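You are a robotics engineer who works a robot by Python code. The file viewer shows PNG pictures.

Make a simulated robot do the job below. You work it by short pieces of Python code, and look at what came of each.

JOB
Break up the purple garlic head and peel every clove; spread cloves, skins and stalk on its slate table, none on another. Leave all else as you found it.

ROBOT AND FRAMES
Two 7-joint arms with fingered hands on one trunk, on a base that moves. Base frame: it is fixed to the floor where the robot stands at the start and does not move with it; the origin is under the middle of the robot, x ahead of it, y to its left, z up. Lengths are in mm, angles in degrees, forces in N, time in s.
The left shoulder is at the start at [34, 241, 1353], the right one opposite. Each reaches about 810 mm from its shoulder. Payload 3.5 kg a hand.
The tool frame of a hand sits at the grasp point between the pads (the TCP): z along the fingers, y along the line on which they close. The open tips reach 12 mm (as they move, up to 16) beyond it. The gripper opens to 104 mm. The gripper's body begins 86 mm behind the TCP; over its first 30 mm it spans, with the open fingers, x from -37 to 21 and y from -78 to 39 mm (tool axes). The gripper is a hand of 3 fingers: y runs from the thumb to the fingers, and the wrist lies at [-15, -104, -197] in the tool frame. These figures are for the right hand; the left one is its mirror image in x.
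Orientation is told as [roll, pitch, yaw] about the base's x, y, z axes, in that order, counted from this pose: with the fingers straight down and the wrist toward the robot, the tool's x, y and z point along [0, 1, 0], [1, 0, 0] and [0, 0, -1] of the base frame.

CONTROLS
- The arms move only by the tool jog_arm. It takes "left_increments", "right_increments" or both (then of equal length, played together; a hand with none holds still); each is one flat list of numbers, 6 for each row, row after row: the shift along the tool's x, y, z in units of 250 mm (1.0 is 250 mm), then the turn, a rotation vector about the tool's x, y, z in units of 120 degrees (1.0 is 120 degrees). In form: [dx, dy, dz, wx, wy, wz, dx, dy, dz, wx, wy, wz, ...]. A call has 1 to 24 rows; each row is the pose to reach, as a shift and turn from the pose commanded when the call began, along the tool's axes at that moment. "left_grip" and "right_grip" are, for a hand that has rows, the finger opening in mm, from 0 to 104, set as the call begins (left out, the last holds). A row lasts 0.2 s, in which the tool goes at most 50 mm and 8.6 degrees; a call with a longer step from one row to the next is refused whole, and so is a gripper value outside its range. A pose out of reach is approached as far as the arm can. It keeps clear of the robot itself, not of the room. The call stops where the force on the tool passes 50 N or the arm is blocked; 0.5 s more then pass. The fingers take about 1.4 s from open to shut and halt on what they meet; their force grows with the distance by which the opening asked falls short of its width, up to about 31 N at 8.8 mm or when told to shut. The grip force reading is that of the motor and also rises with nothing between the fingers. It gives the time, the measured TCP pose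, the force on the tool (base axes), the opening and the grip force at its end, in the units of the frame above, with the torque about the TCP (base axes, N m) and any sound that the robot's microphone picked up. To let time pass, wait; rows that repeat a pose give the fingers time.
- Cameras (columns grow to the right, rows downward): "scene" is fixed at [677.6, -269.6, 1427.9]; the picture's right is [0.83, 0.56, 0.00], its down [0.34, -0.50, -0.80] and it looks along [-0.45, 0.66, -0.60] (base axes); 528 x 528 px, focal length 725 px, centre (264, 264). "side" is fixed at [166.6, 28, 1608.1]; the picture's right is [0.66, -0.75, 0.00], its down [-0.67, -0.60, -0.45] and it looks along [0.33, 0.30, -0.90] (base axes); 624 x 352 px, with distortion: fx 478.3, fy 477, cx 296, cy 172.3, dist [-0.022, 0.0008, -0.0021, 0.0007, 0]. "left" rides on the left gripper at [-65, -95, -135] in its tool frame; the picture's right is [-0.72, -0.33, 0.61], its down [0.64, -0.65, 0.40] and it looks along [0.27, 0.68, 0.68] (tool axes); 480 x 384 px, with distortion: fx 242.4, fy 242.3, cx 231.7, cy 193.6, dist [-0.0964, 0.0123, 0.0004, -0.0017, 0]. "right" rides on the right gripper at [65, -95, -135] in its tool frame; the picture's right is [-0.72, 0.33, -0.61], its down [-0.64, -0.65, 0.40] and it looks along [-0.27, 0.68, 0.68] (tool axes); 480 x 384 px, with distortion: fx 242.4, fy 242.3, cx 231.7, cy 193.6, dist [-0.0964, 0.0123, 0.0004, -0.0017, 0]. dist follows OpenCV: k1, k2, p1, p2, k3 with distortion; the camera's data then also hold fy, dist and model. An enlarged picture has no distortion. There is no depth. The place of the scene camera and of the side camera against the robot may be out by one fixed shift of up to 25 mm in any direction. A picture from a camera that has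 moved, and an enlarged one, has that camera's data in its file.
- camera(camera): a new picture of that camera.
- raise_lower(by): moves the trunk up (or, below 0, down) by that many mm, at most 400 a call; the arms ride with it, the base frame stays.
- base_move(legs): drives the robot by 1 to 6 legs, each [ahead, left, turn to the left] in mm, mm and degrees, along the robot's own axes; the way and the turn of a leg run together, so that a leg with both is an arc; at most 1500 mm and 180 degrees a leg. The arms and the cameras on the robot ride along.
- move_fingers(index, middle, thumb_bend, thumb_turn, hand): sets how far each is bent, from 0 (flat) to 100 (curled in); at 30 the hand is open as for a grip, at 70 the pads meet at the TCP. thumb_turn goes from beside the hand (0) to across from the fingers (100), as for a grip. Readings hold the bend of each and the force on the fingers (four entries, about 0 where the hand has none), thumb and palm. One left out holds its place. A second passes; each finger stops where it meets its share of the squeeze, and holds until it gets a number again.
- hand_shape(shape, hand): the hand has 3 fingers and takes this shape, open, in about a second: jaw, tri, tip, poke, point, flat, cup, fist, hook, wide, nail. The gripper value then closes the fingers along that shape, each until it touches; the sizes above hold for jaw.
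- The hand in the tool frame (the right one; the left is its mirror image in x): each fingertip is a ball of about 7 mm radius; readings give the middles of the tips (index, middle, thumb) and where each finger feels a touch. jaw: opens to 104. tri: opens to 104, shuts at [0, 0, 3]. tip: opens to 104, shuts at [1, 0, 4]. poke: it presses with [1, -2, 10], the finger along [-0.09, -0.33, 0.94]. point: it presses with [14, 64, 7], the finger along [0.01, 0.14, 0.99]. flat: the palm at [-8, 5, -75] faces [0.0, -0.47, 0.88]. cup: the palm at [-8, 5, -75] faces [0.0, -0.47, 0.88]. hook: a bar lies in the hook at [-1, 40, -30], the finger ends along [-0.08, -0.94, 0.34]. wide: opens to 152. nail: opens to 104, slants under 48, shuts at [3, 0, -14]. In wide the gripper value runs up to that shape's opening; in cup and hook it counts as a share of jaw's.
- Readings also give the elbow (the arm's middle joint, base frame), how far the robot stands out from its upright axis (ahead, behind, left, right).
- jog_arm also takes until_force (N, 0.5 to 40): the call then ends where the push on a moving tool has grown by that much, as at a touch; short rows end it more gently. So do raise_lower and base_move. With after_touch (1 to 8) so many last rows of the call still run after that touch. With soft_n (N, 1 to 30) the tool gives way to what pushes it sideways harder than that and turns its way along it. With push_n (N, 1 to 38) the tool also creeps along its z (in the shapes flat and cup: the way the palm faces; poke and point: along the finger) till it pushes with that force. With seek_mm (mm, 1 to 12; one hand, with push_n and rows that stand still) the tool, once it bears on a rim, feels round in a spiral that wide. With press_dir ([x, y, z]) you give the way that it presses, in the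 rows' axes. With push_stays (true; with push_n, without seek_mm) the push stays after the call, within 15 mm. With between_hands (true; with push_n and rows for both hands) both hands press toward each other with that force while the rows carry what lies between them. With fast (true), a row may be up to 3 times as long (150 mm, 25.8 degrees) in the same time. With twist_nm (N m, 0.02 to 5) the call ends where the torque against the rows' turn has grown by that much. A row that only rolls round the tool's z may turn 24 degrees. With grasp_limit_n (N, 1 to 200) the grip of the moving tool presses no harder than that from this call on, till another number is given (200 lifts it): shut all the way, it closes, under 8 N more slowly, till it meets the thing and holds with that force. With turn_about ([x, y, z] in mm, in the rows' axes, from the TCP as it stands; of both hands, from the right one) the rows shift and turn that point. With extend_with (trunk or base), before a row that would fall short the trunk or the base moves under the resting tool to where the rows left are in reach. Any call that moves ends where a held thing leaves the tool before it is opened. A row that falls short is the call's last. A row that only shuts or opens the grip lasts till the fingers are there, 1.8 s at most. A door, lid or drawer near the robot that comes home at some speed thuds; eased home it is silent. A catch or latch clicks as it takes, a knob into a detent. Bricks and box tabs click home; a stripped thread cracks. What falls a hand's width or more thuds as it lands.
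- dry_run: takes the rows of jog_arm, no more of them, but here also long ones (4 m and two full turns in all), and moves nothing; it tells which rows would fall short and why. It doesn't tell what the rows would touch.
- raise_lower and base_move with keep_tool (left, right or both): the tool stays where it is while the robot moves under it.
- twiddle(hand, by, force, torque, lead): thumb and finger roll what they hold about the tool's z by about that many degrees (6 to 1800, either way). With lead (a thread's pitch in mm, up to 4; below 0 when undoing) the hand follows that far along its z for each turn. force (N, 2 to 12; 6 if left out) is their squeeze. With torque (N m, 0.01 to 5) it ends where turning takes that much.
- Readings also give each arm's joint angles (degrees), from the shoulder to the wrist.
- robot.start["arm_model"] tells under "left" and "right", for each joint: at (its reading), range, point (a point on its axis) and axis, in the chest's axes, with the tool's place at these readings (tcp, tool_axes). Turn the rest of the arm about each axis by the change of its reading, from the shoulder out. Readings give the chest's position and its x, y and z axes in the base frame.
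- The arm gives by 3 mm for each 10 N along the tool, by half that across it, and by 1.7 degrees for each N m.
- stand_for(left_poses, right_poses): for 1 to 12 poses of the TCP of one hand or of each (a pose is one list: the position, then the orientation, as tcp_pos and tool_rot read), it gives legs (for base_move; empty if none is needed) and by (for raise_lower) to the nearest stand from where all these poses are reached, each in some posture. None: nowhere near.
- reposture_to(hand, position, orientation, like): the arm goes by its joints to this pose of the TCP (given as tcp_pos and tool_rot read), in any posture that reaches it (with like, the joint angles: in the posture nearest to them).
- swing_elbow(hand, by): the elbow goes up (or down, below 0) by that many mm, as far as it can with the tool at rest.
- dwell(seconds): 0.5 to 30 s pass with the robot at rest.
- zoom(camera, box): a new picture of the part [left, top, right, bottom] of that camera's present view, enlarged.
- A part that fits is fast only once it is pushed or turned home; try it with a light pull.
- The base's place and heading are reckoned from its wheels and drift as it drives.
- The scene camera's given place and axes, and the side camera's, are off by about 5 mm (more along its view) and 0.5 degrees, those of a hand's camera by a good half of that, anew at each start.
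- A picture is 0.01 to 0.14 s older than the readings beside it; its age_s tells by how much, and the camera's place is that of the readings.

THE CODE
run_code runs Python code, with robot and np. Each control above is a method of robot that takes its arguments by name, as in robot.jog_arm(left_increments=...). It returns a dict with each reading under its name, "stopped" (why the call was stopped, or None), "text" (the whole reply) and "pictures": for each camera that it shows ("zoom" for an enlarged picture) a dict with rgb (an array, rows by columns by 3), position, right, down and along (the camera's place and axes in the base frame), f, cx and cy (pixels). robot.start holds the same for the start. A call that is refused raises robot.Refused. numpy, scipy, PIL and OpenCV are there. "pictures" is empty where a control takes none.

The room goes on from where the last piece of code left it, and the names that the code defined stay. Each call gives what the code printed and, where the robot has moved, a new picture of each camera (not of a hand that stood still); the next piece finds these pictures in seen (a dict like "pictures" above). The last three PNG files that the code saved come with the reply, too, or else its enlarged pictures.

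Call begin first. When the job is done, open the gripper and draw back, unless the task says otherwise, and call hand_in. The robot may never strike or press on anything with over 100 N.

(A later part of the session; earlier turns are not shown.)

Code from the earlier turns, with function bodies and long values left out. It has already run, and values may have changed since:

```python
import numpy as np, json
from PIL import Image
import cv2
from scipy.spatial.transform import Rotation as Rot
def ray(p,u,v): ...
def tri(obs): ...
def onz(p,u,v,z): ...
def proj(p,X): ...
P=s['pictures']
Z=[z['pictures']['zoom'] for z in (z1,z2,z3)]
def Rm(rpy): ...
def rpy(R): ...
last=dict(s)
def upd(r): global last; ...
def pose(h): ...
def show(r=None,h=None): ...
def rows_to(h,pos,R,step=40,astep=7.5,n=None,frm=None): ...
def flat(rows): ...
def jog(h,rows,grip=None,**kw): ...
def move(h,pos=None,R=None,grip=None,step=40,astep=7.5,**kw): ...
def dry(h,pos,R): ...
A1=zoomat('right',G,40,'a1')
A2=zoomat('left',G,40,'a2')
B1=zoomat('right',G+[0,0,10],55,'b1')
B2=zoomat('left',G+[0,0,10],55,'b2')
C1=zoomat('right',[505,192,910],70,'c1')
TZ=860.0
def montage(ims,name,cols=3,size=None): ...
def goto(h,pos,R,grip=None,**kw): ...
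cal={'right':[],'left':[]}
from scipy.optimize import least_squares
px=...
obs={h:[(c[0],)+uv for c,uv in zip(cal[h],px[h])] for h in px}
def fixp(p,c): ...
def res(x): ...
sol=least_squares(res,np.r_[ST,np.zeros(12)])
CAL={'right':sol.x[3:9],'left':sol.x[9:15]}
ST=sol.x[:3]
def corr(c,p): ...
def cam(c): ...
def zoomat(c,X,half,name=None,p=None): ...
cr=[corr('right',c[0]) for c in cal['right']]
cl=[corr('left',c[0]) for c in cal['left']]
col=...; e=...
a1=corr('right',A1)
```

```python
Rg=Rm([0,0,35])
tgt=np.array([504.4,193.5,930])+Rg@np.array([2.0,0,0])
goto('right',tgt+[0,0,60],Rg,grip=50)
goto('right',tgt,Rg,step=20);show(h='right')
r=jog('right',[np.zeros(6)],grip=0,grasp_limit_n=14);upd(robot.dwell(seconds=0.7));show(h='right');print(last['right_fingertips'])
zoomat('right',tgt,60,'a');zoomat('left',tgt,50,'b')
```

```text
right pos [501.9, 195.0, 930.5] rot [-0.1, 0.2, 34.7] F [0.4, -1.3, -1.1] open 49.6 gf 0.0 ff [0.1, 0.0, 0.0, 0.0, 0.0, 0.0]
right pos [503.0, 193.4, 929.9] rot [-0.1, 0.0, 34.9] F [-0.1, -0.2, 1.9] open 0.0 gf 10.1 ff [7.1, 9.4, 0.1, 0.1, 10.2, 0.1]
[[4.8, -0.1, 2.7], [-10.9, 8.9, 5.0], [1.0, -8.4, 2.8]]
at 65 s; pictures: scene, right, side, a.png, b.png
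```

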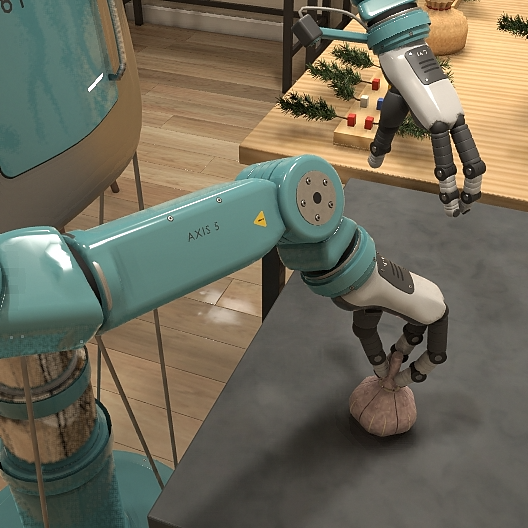

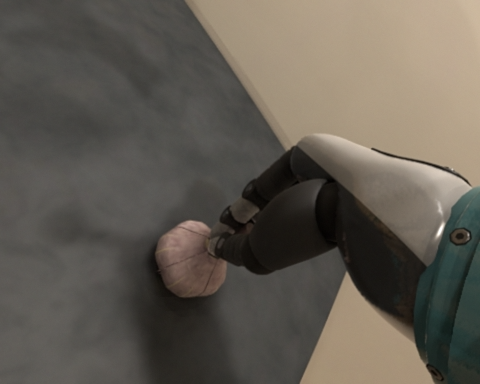

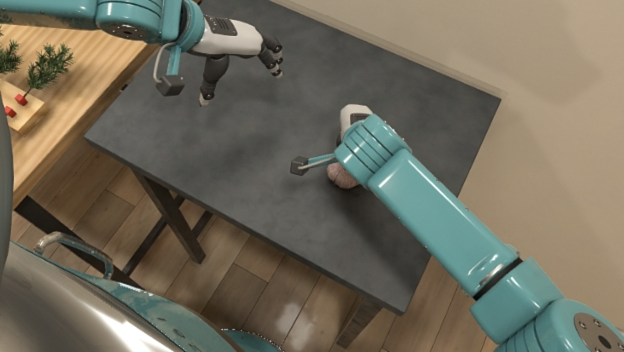

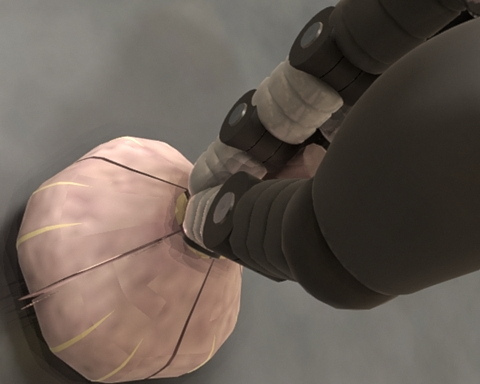

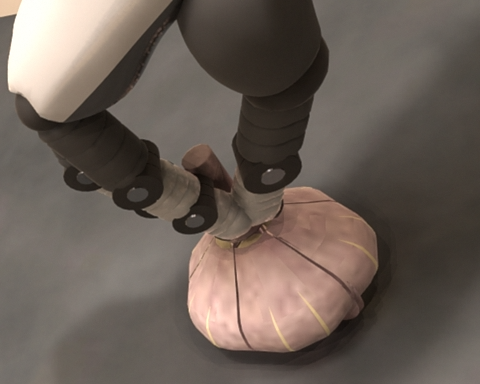

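```python
pr=cam('right');X=np.array([472,197,878.])
a=zoomat('right',X,32,p=pr);b=zoomat('left',X,32);c=zoomat('scene',[504,193,900],48);d=zoomat('side',[504,193,890],30)
montage([a,b,c,d],'a',cols=2)
```

```text
at 65 s; pictures: a.png
```

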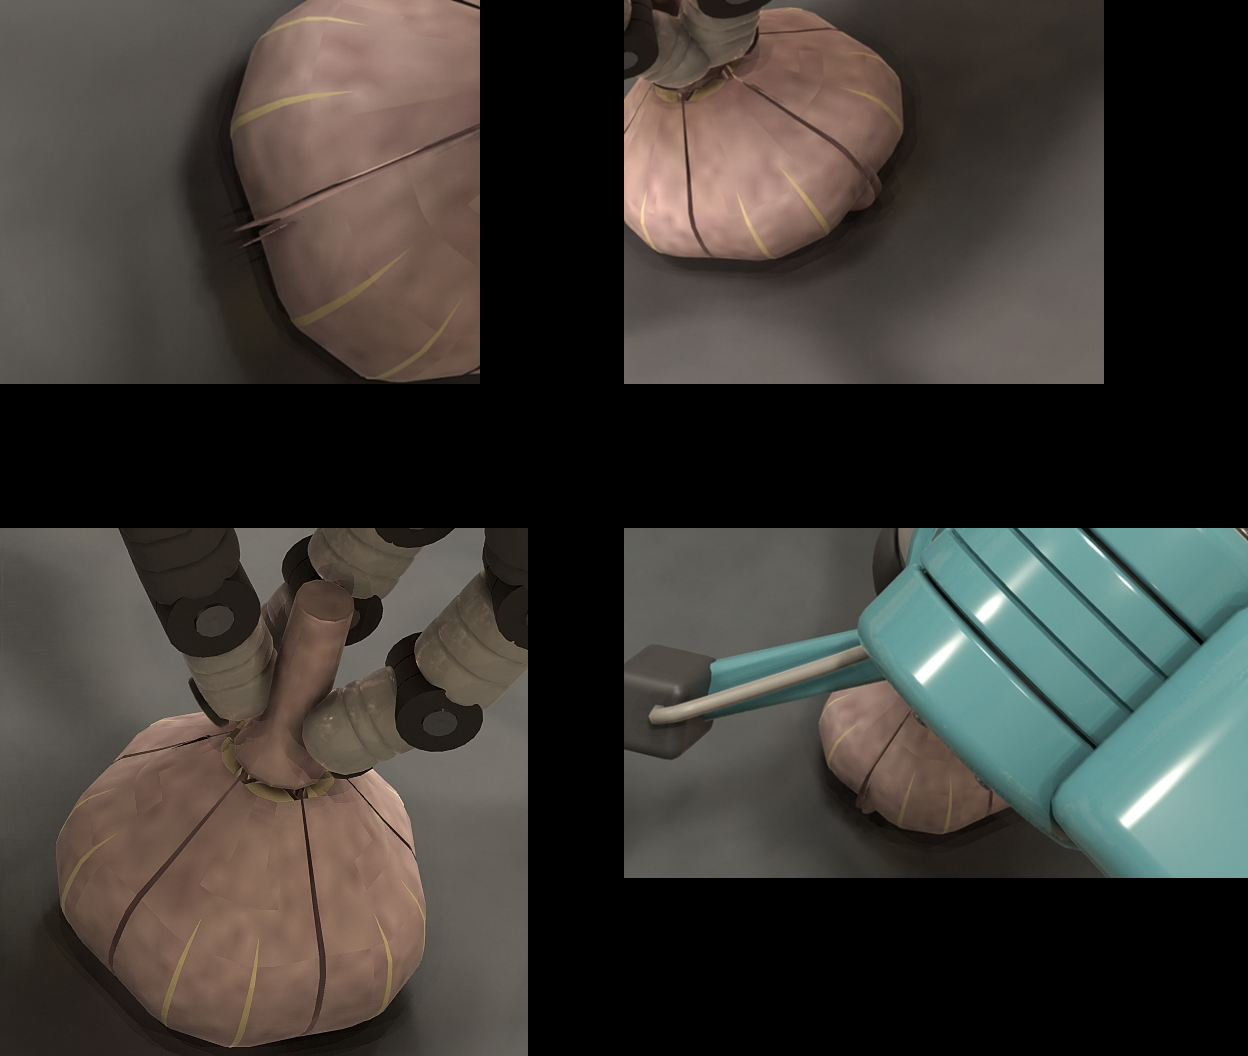

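```python
r=jog('right',[np.zeros(6)],grip=45);show(r,'right')
r=move('right',tgt+[0,0,45],Rg);show(r,'right')
pr=cam('right');X=np.array([490,195,890.])
a=zoomat('right',X,40,p=pr);b=zoomat('left',X,32);c=zoomat('scene',[504,193,900],52);
montage([a,b,c],'a',cols=3)
```

```text
right pos [503.1, 193.3, 929.4] rot [-0.1, 0.0, 34.9] F [0.2, 0.2, -0.2] open 43.7 gf 0.0 ff [0.0, 0.1, 0.0, 0.0, 0.1, 0.0]
right pos [502.7, 193.9, 975.3] rot [-0.1, 0.0, 34.9] F [-0.3, 0.5, 0.3] open 43.8 gf 0.0 ff [0.0, 0.0, 0.1, 0.1, 0.0, 0.1]
at 67 s; pictures: scene, right, side, a.png
```

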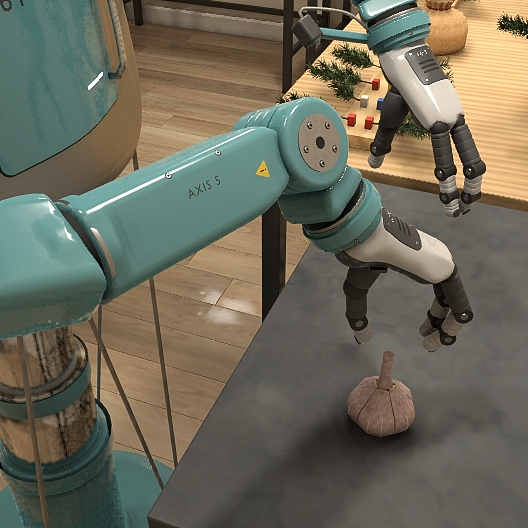

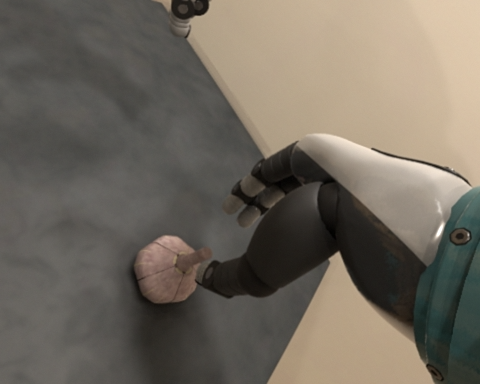

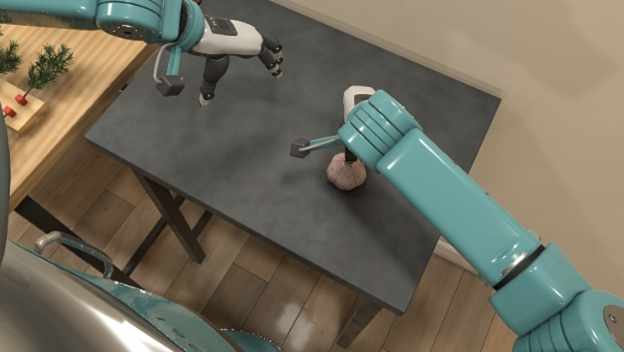

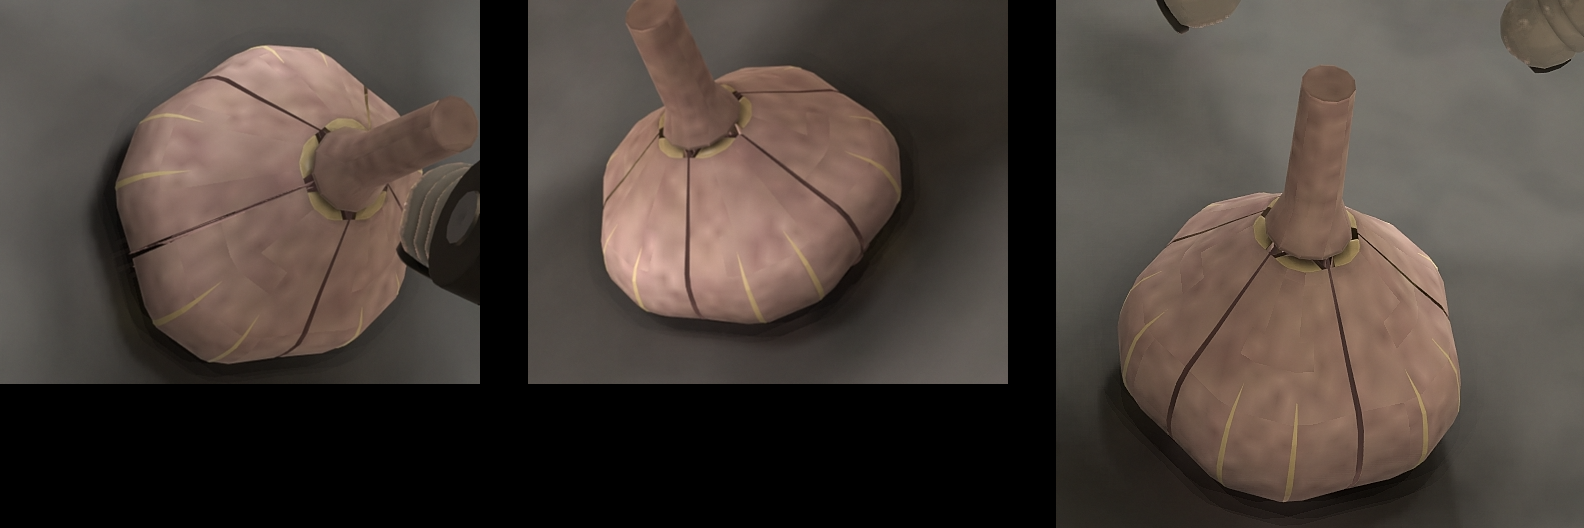

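```python
sd=corr('side',P['side']);sc=corr('scene',P['scene'])
for n,p,uv in [('far right',sd,(501,99)),('near right',sd,(405,311)),('near left',sd,(85,136)),('near right',sc,(148,514)),('near left',sc,(350,179))]:
    print(n,onz(p,*uv,TZ))
X,e=tri([(a,452,123),(c,1329-1056,84),(b,652-528,12)]);print(X,e)
col,e=tri([(a,348,168),(c,1306-1056,236),(b,703-528,119)]);print(col,e)
tgt=np.array([X[0],X[1],934])+Rg@np.array([3.0,0,0])
goto('right',tgt,Rg,step=20);show(h='right')
r=jog('right',[np.zeros(6)],grip=1,grasp_limit_n=12);upd(robot.dwell(seconds=0.7));show(h='right');print(last['right_fingertips'])
r=move('right',tgt+[0,0,30],Rg,step=10);upd(robot.dwell(seconds=1));show(h='right');print(last['right_fingertips'])
a=zoomat('right',tgt,60);b=zoomat('left',tgt,50);c=zoomat('scene',tgt,60);montage([a,b,c],'a',size=384)
```

```text
far right [824.81  71.97 860.  ]
near right [381.45 -24.01 860.  ]
near left [247.08 598.04 860.  ]
near right [379.82 -26.06 860.  ]
near left [246.79 595.09 860.  ]
[501.   190.47 948.96] [0.3, 0.4, 0.3]
[501.5  189.8  909.81] [0.7, 0.3, 0.5]
right pos [498.8, 193.6, 934.1] rot [0.4, 0.1, 35.5] F [0.1, -0.8, -0.1] open 43.8 gf 0.0 ff [0.0, 0.0, 0.0, 0.1, 0.0, 0.0]
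right pos [498.8, 193.7, 934.1] rot [0.4, 0.1, 35.5] F [-0.6, 0.4, -0.8] open 0.0 gf 8.3 ff [2.7, 6.7, 0.0, 0.0, 6.4, 0.0]
[[6.0, 0.0, 2.6], [-12.1, 7.7, 5.0], [1.4, -8.6, 2.8]]
right pos [497.3, 195.1, 965.3] rot [-0.1, 0.0, 35.1] F [0.1, 1.0, -0.3] open 0.0 gf 12.1 ff [0.0, 12.5, 0.0, 0.0, 10.6, 0.0]
[[4.3, -1.3, 1.4], [-12.2, 7.4, 4.6], [0.8, -7.4, 2.4]]
at 74 s; pictures: scene, right, side, a.png
```

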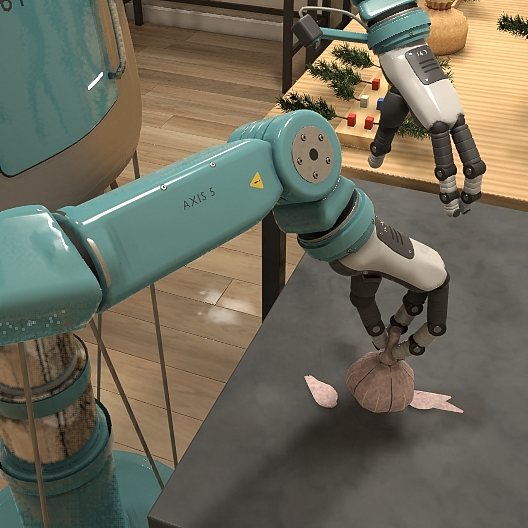

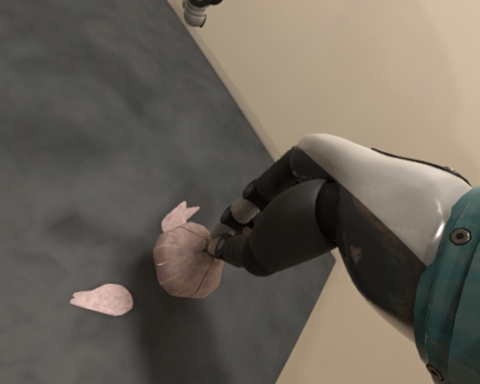

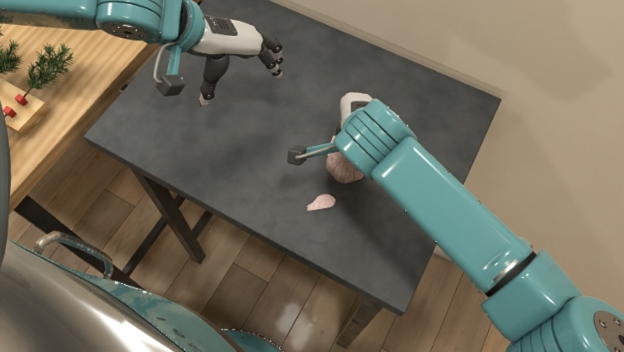

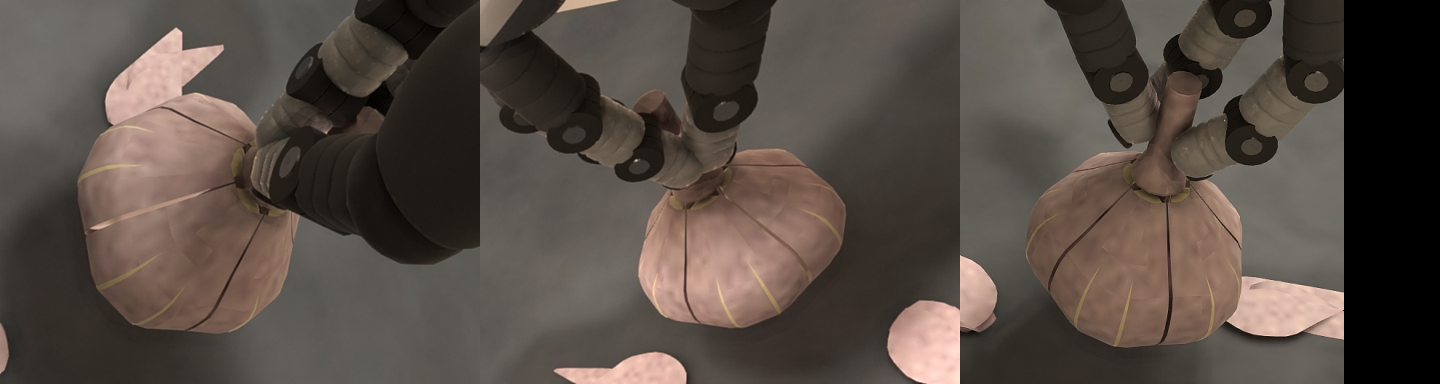

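```python
sd=cam('side');sc=cam('scene');pr=cam('right');pl=cam('left')
X1=onz(sc,322,393,TZ);X2=onz(sc,430,400,TZ);print(X1,X2,onz(pr,103,299,TZ),onz(sd,321,203,TZ))
ims=[zoomat('right',X1,36,p=pr),zoomat('left',X1,32,p=pl),zoomat('scene',X1,44,p=sc),zoomat('right',X2,36,p=pr),zoomat('left',X2,32,p=pl),zoomat('scene',X2,44,p=sc)]
montage(ims,'a',size=384)
```

```text
[435.49 187.05 860.  ] [534.12 241.66 860.  ] [432.44 190.69 860.  ] [433.37 189.3  860.  ]
at 74 s; pictures: a.png
```

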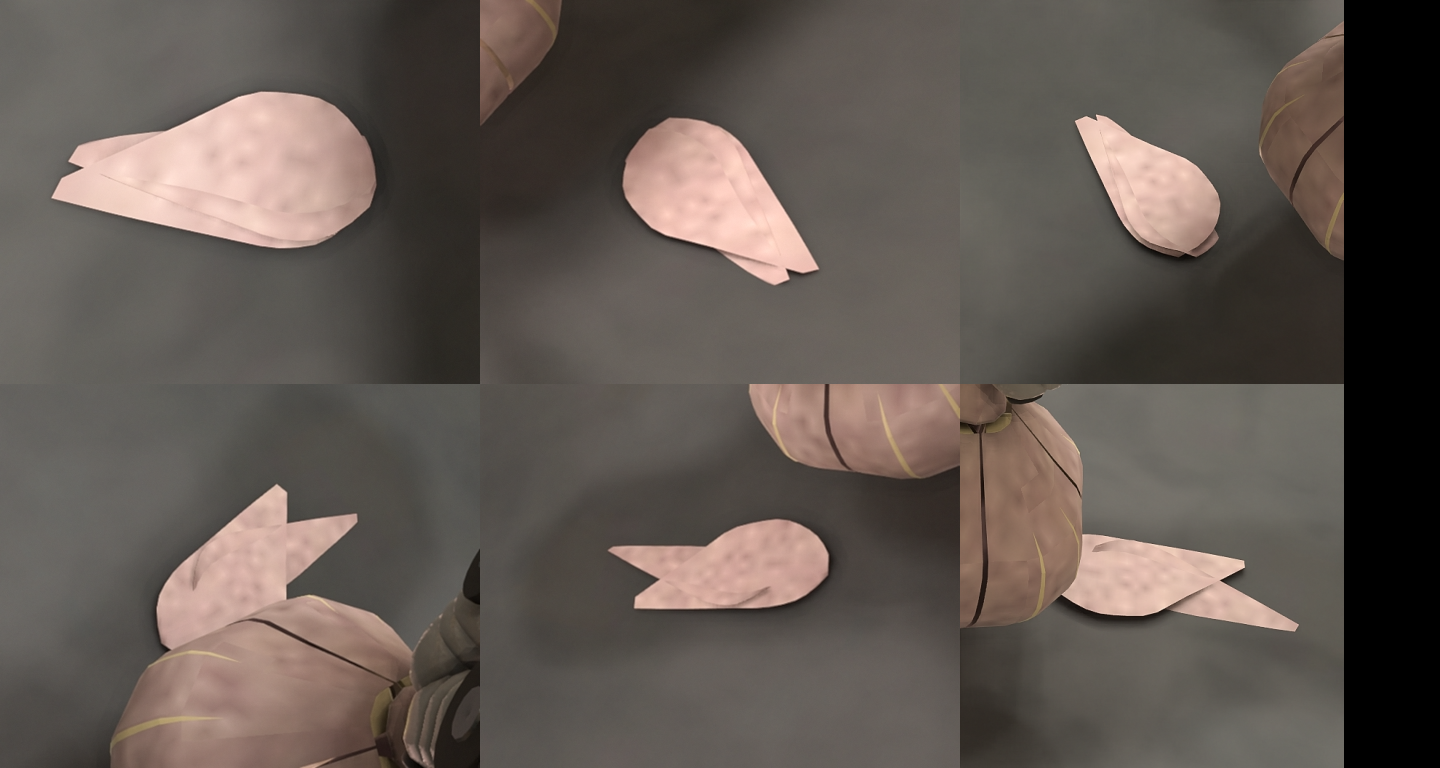

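```python
O=np.array([380.5,-25,0]);U=np.array([0.9775,0.2105,0]);V=np.array([-0.2105,0.9775,0])
def T(u,v,z=TZ): return O+U*u+V*v+[0,0,z]
def uv(X): X=np.array(X,float)-O;return np.array([X@U,X@V])
move('left',T(60,520,1040),[0,0,-20])
W=T(190,350,965);print(W,dry('right',W,[0,0,55]),dry('right',W-[0,0,35],[0,0,55]))
r=move('right',W,[0,0,55],step=15,astep=3);show(r,'right')
r=move('right',W-[0,0,30],[0,0,55],step=6);show(r,'right')
a=zoomat('right',W-[0,0,70],60);b=zoomat('left',W-[0,0,70],50);c=zoomat('scene',W-[0,0,70],60);montage([a,b,c],'a',size=384)
```

```text
[492.55 357.12 965.  ] every row is in reach
right fingertips at the last pose, as now bent (base frame): [[488.0, 357.0, 964.0], [507.0, 356.0, 960.0], [489.0, 348.0, 962.0]] every row is in reach
right fingertips at the last pose, as now bent (base frame): [[488.0, 357.0, 929.0], [507.0, 356.0, 925.0], [489.0, 348.0, 927.0]]
right pos [494.2, 354.8, 962.7] rot [-0.2, -0.1, 54.7] F [-0.2, 0.1, -0.7] open 0.0 gf 11.8 ff [11.1, 12.7, 0.0, 0.0, 10.1, 0.0]
right pos [490.5, 357.3, 937.3] rot [-0.2, -0.1, 55.2] F [-0.5, 0.2, 0.1] open 0.0 gf 11.7 ff [12.2, 12.4, 0.0, 0.0, 9.8, 0.1]
at 80 s; pictures: scene, right, left, side, a.png
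```

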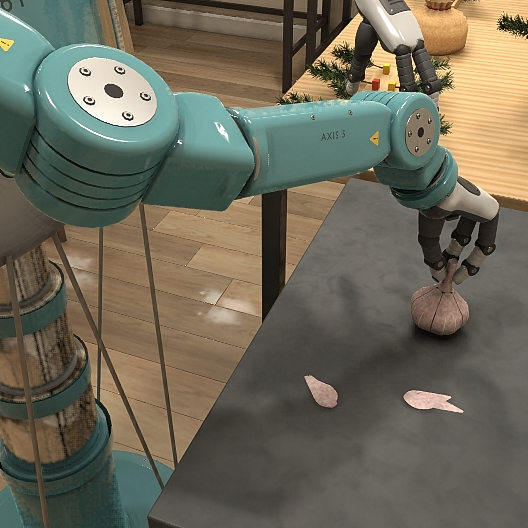

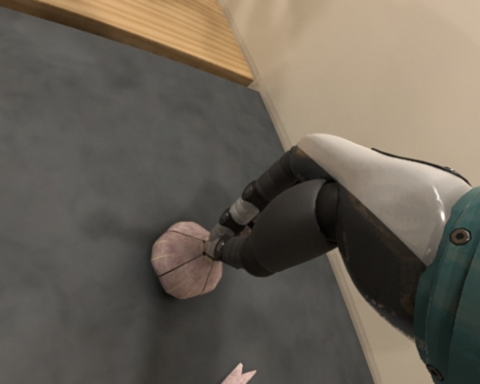

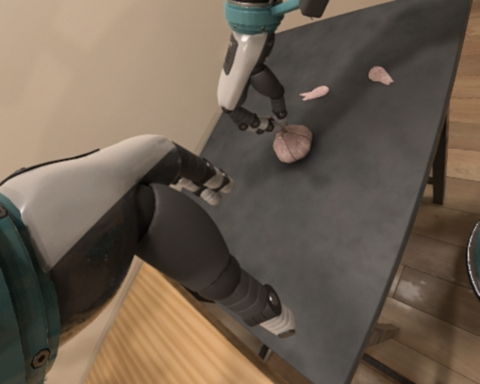

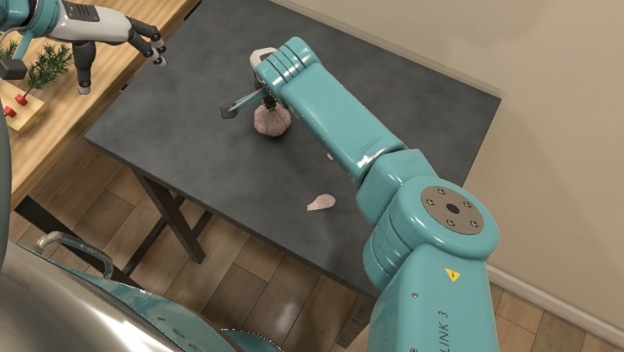

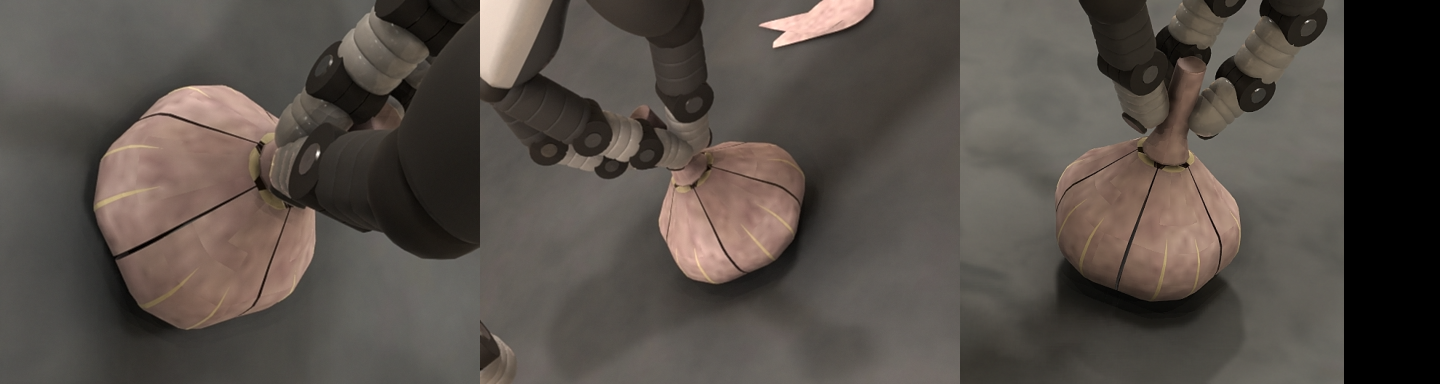

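```python
CMD={h:pose(h) for h in('left','right')}
def jog2(rowsd,grips=None,**kw):
    a={h+'_increments':flat(r) for h,r in rowsd.items()}
    for h,g in (grips or {}).items():
        if g is not None: a[h+'_grip']=float(g)
    r=upd(robot.jog_arm(**a,**kw))
    for h,rows in rowsd.items():
        if r['stopped'] or any(k in kw for k in('push_n','soft_n','seek_mm','turn_about','after_touch')): CMD[h]=pose(h)
        else:
            p,R=CMD[h];x=np.array(rows[-1])
            CMD[h]=(p+R@x[:3]*250,R@Rot.from_rotvec(x[3:]*120,degrees=True).as_matrix())
            if np.linalg.norm(CMD[h][0]-pose(h)[0])>8 and np.linalg.norm(last[h+'_wrist_force'])<3: print('resync',h,CMD[h][0],pose(h)[0]);CMD[h]=pose(h)
    return r
def jog(h,rows,grip=None,**kw): return jog2({h:rows},{h:grip},**kw)
def asR(R):
    R=np.array(R,float);return Rm(R) if R.shape==(3,) else R
def move(h,pos=None,R=None,grip=None,step=40,astep=7.5,quiet=False,**kw):
    if pos is None: pos=CMD[h][0]
    R=CMD[h][1] if R is None else asR(R)
    for it in range(8):
        rows=rows_to(h,pos,R,step,astep,frm=CMD[h])
        r=jog(h,rows[:24],grip,**kw)
        if r['stopped'] or len(rows)<=24: break
    if r['stopped'] and not quiet: print('STOP',h,r['stopped'][:110])
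    return r
def rel(h,d,**kw): return move(h,CMD[h][0]+np.array(d,float),None,**kw)
def sync(h):
    CMD[h]=pose(h)
def goto(h,pos,R=None,grip=None,tol=0.9,**kw):
    r=move(h,pos,R,grip,**kw)
    for i in range(2):
        if r['stopped'] or np.linalg.norm(pose(h)[0]-np.array(pos))<tol: break
        CMD[h]=(pose(h)[0],CMD[h][1]);r=move(h,pos,R)
    return r
def grip(h,g,lim=None):
    kw={} if lim is None else {'grasp_limit_n':lim}
    return jog(h,[np.zeros(6)],g,**kw)
def dwell(t=0.5): return upd(robot.dwell(seconds=t))
r=rel('right',[0,0,-20],step=2,until_force=8);show(r,'right')
r=jog('right',[np.zeros(6)]*3,push_n=10);show(r,'right');print(last['right_fingertips'])
Hc=W*[1,1,0]+[0,0,890]
a=zoomat('right',Hc,60);b=zoomat('left',Hc,42);c=zoomat('scene',Hc,50);montage([a,b,c],'a',size=384)
```

```text
STOP right stopped in row 7 (right hand): the force on the tool changed by as much as was asked; the commanded pose now l
STOPPED stopped in row 7 (right hand): the force on the tool changed by as much as was asked; the commanded pose now lies on the row's line, as far along as the tool got
right pos [491.3, 359.2, 931.9] rot [-0.2, -0.4, 55.1] F [-0.1, -0.1, 0.9] open 0.0 gf 12.0 ff [0.0, 9.8, 0.1, 0.1, 12.7, 0.1]
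right pos [491.6, 359.4, 930.7] rot [-0.1, -0.3, 55.3] F [-1.4, -0.8, 9.6] open 0.0 gf 12.1 ff [0.0, 11.4, 0.0, 0.1, 15.1, 0.0]
[[6.1, -2.3, 2.2], [-11.3, 5.4, 3.2], [3.3, -8.9, 3.8]]
at 83 s; pictures: scene, right, side, a.png
```

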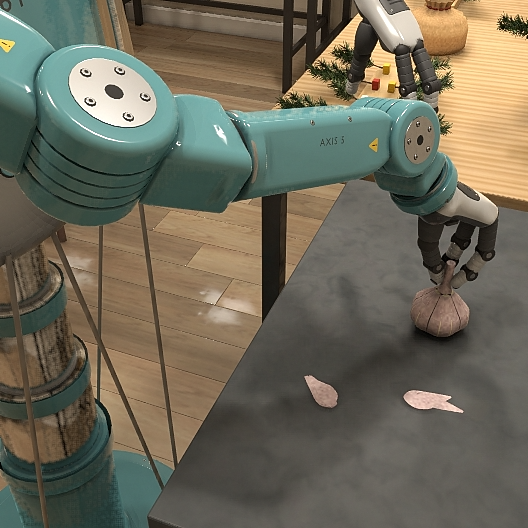

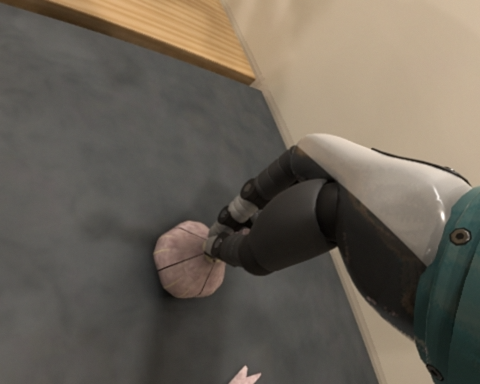

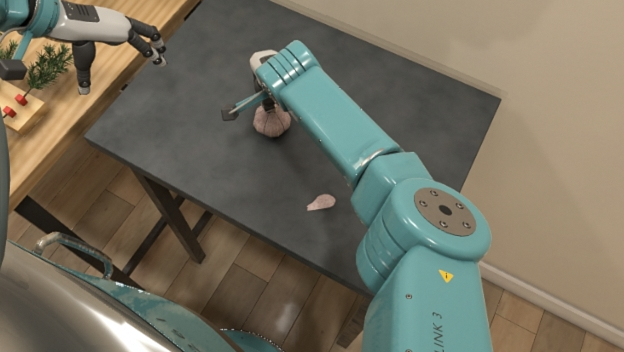

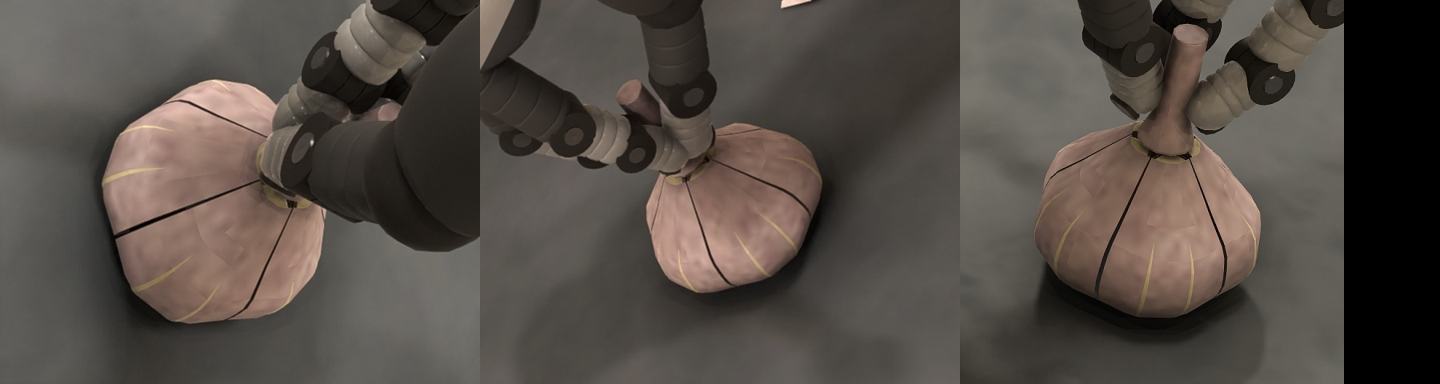

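```python
r=grip('right',0,22);dwell();show(r,'right');print(last['right_fingertips'])
ims=[]
for F in (18,25,32):
    z0=pose('right')[0][2]
    r=jog('right',[np.zeros(6)]*3,push_n=F);show(r,'right');print(last['right_fingertips'])
    ims.append(zoomat('scene',Hc,50))
    if z0-pose('right')[0][2]>8: break
montage(ims,'a',size=384)
```

```text
right pos [491.3, 359.6, 930.2] rot [0.0, -0.2, 55.3] F [-1.6, 1.0, 7.4] open 0.0 gf 21.9 ff [0.0, 16.2, 0.0, 0.1, 25.8, 0.0]
[[5.2, -4.0, 0.7], [-7.9, 5.3, 4.1], [3.1, -10.0, 2.9]]
right pos [491.1, 358.1, 917.0] rot [0.0, 0.1, 55.1] F [-0.3, 0.0, 1.5] open 0.0 gf 21.7 ff [0.0, 0.0, 0.0, 0.0, 0.1, 0.1]
  >> heard: pop, pop, pop, pop, pop, pop, pop, pop
[[5.1, -3.3, 1.6], [-9.8, 0.6, 2.2], [-0.9, -4.4, 0.8]]
at 85 s; pictures: scene, right, side, a.png
```

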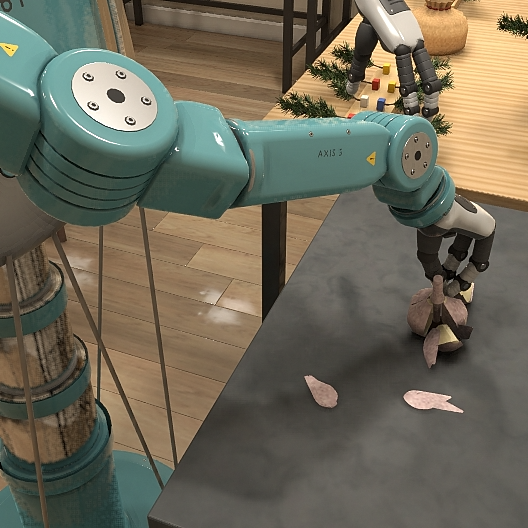

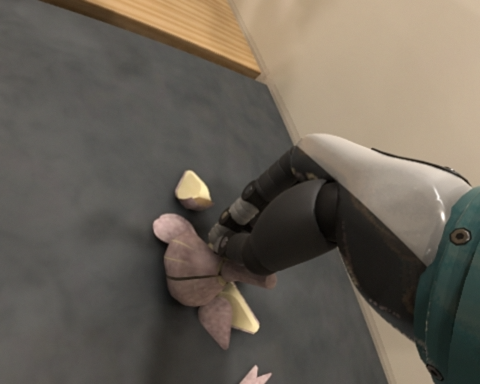

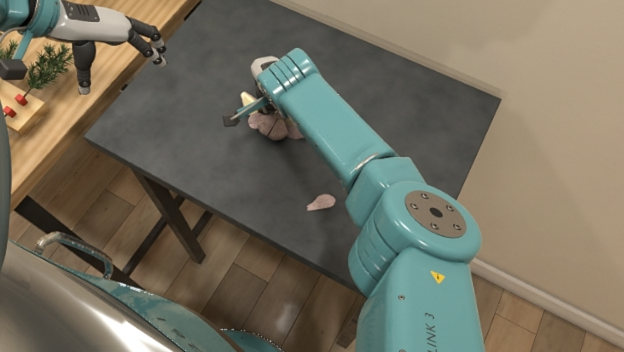

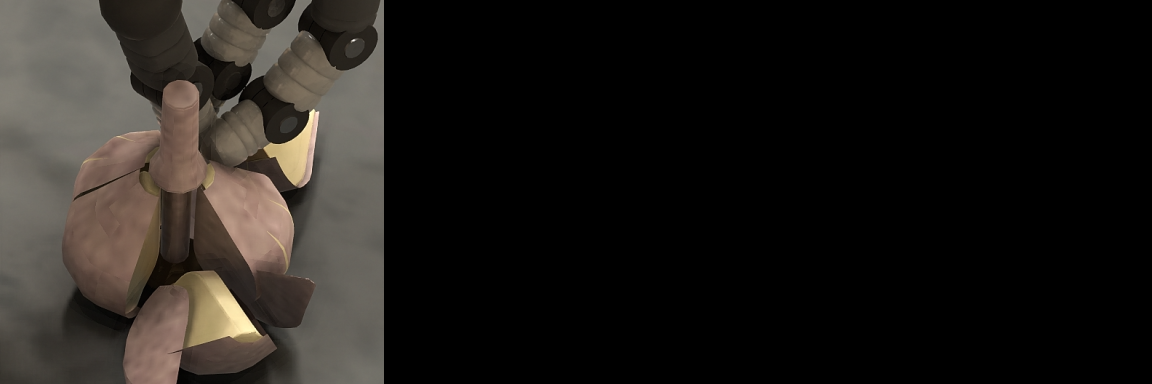

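```python
r=rel('right',[0,0,70],step=12);show(r,'right')
move('right',T(170,260,1010),[0,0,30],grip=40)
move('left',T(170,450,1010),[0,0,-10])
Hc=T(190,350,875)
a=zoomat('right',Hc,80);b=zoomat('left',Hc,80);c=zoomat('scene',Hc,66);d=zoomat('side',Hc,45)
montage([a,b,c,d],'a',size=520,cols=2)
```

```text
right pos [490.5, 358.1, 986.9] rot [0.0, 0.1, 55.1] F [0.4, 1.4, -0.1] open 0.0 gf 22.0 ff [0.1, 0.0, 0.1, 0.0, 0.1, 0.0]
at 89 s; pictures: scene, right, left, side, a.png
```

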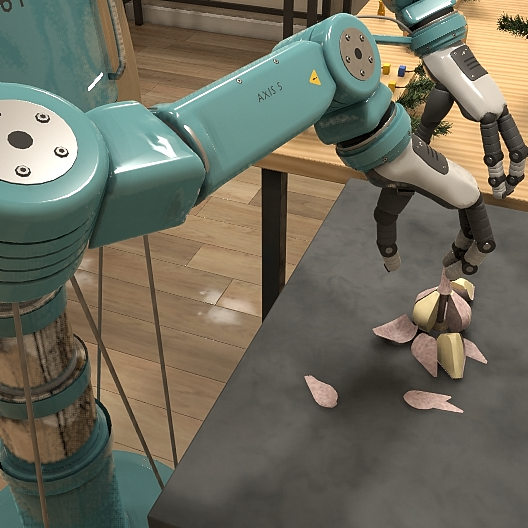

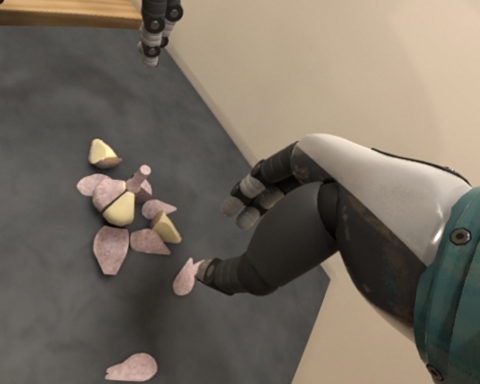

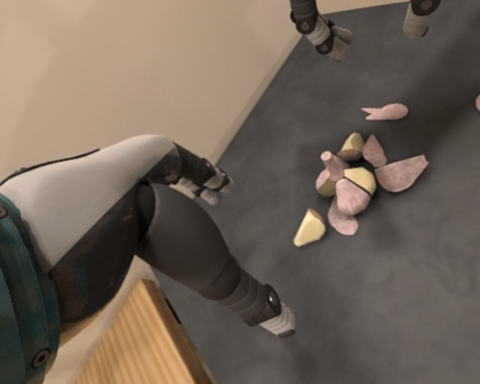

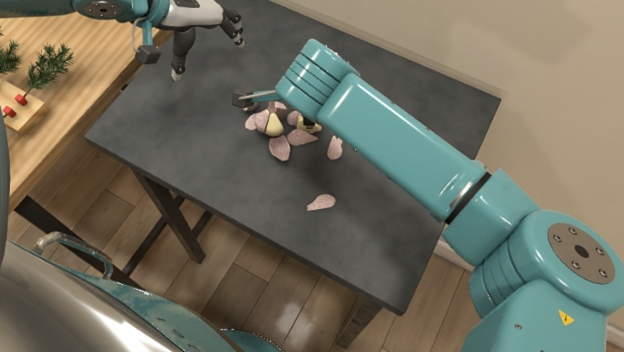

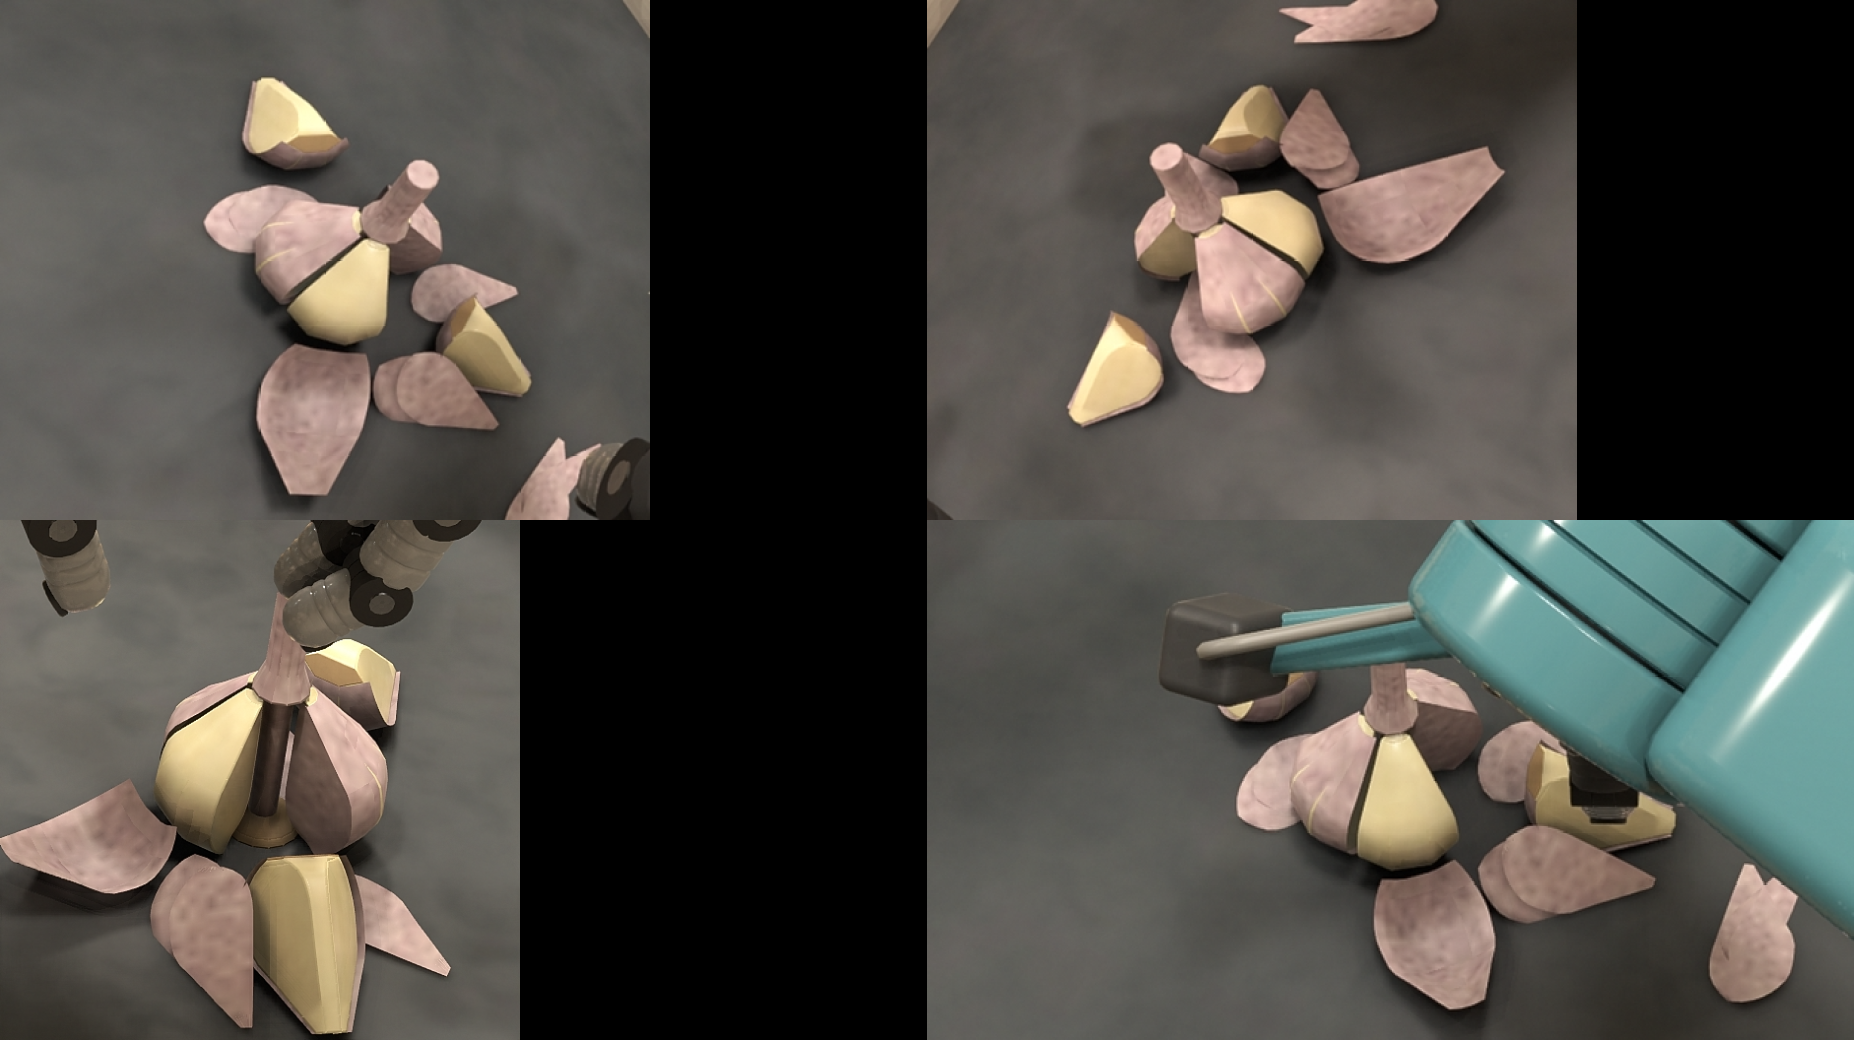

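```python
def projN(p,X):
    X=np.asarray(X,float)-np.array(p['position'])
    x=X@np.array(p['right']);y=X@np.array(p['down']);z=X@np.array(p['along'])
    z=np.where(z<1,np.nan,z);x=x/z;y=y/z
    if p.get('dist') is not None:
        k1,k2,p1,p2,k3=p['dist'];r2=x*x+y*y;f=1+k1*r2+k2*r2*r2+k3*r2**3
        x,y=x*f+2*p1*x*y+p2*(r2+2*x*x),y*f+p1*(r2+2*y*y)+2*p2*x*y
    return p['f']*x+p['cx'],p.get('fy',p['f'])*y+p['cy']
def ortho(ps,u0,u1,v0,v1,sc=4,z=TZ+1,grid=20):
    if isinstance(ps,dict): ps=[ps]
    us=u1-(np.arange(int((u1-u0)*sc))+.5)/sc;vs=v1-(np.arange(int((v1-v0)*sc))+.5)/sc
    X=O+us[:,None,None]*U+vs[None,:,None]*V+np.array([0,0,z])
    out=np.zeros(X.shape,np.uint8)
    for p in ps:
        a,b=projN(p,X);H,Wd=p['rgb'].shape[:2]
        ok=(a>=0)&(a<=Wd-1)&(b>=0)&(b<=H-1)
        im=cv2.remap(p['rgb'],np.nan_to_num(a).astype(np.float32),np.nan_to_num(b).astype(np.float32),cv2.INTER_LINEAR)
        out[ok]=im[ok]
    if grid:
        ov=out.copy()
        for u in range(int(np.ceil(u0/grid)*grid),int(u1)+1,grid):
            y=int((u1-u)*sc);cv2.line(ov,(0,y),(out.shape[1],y),(0,255,255),1)
        for v in range(int(np.ceil(v0/grid)*grid),int(v1)+1,grid):
            x=int((v1-v)*sc);cv2.line(ov,(x,0),(x,out.shape[0]),(0,255,255),1)
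        out=cv2.addWeighted(ov,0.25,out,0.75,0)
        for u in range(int(np.ceil(u0/grid)*grid),int(u1)+1,grid): cv2.putText(out,str(u),(2,int((u1-u)*sc)-2),0,0.4,(0,255,255),1)
        for v in range(int(np.ceil(v0/grid)*grid),int(v1)+1,grid): cv2.putText(out,str(v),(int((v1-v)*sc)+2,12),0,0.4,(255,255,0),1)
    return out
def save(im,n='a'): Image.fromarray(im).save(n+'.png')
montage([ortho(x,100,260,230,460,sc=3.5) for x in (a,b,c,d)],'a',cols=2)
```

```text
at 89 s; pictures: a.png
```

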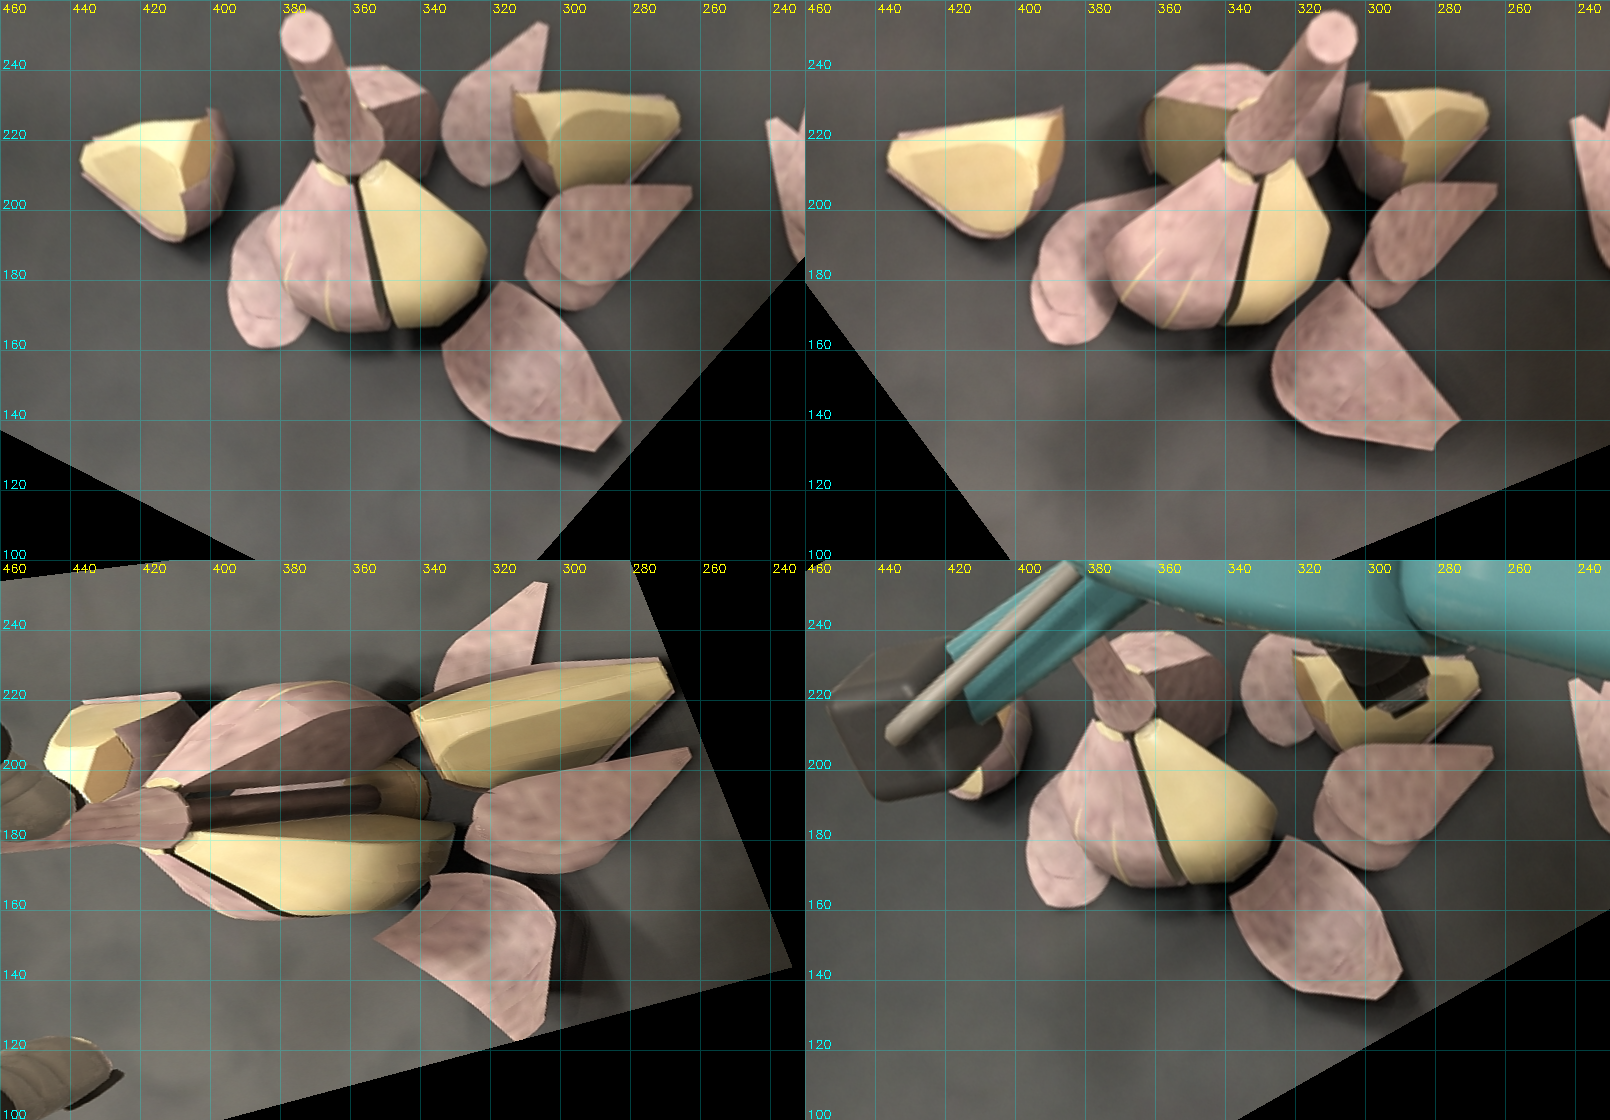

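```python
SOUNDS=[]
def upd(r):
    for k,v in r.items():
        if k!='pictures': last[k]=v
    for l in r['text'].split('\n'):
        if l.startswith('heard'): SOUNDS.append((r.get('t'),l));print('   **',r.get('t'),l)
    return r
def show(r=None,h=None):
    for hh in ([h] if h else ['left','right']):
        p=np.array(last[hh+'_tcp_pos'])
        print(hh,'uvz',np.r_[uv(p),p[2]-TZ].round(1),'rot',last[hh+'_tool_rot'],'F',last[hh+'_wrist_force'],'open',last[hh+'_opening'],'gf',last[hh+'_grip_force'],'ff',last[hh+'_finger forces'],'tips',last[hh+'_fingertips'])
def TT(u,v,h=0): return T(u,v,TZ+h)
def uvh(X): return np.r_[uv(X),X[2]-TZ]
move('right',TT(150,200,140),[0,0,30])
D=TT(205,412,12)
ims=[];VW=[]
for pos,rr in [(TT(200,470,70),[0,0,-50]),(TT(170,440,70),[0,-15,20]),(TT(230,400,130),[0,25,0])]:
    t=dry('left',pos,rr)
    if 'every row' not in t: print(t);continue
    move('left',pos,rr,grip=60);z=zoomat('left',D,36);VW.append(z)
VW.append(zoomat('right',D,32));VW.append(zoomat('side',D,29))
montage(VW,'a',size=384)
```

```text
at 96 s; pictures: scene, right, left, side
```

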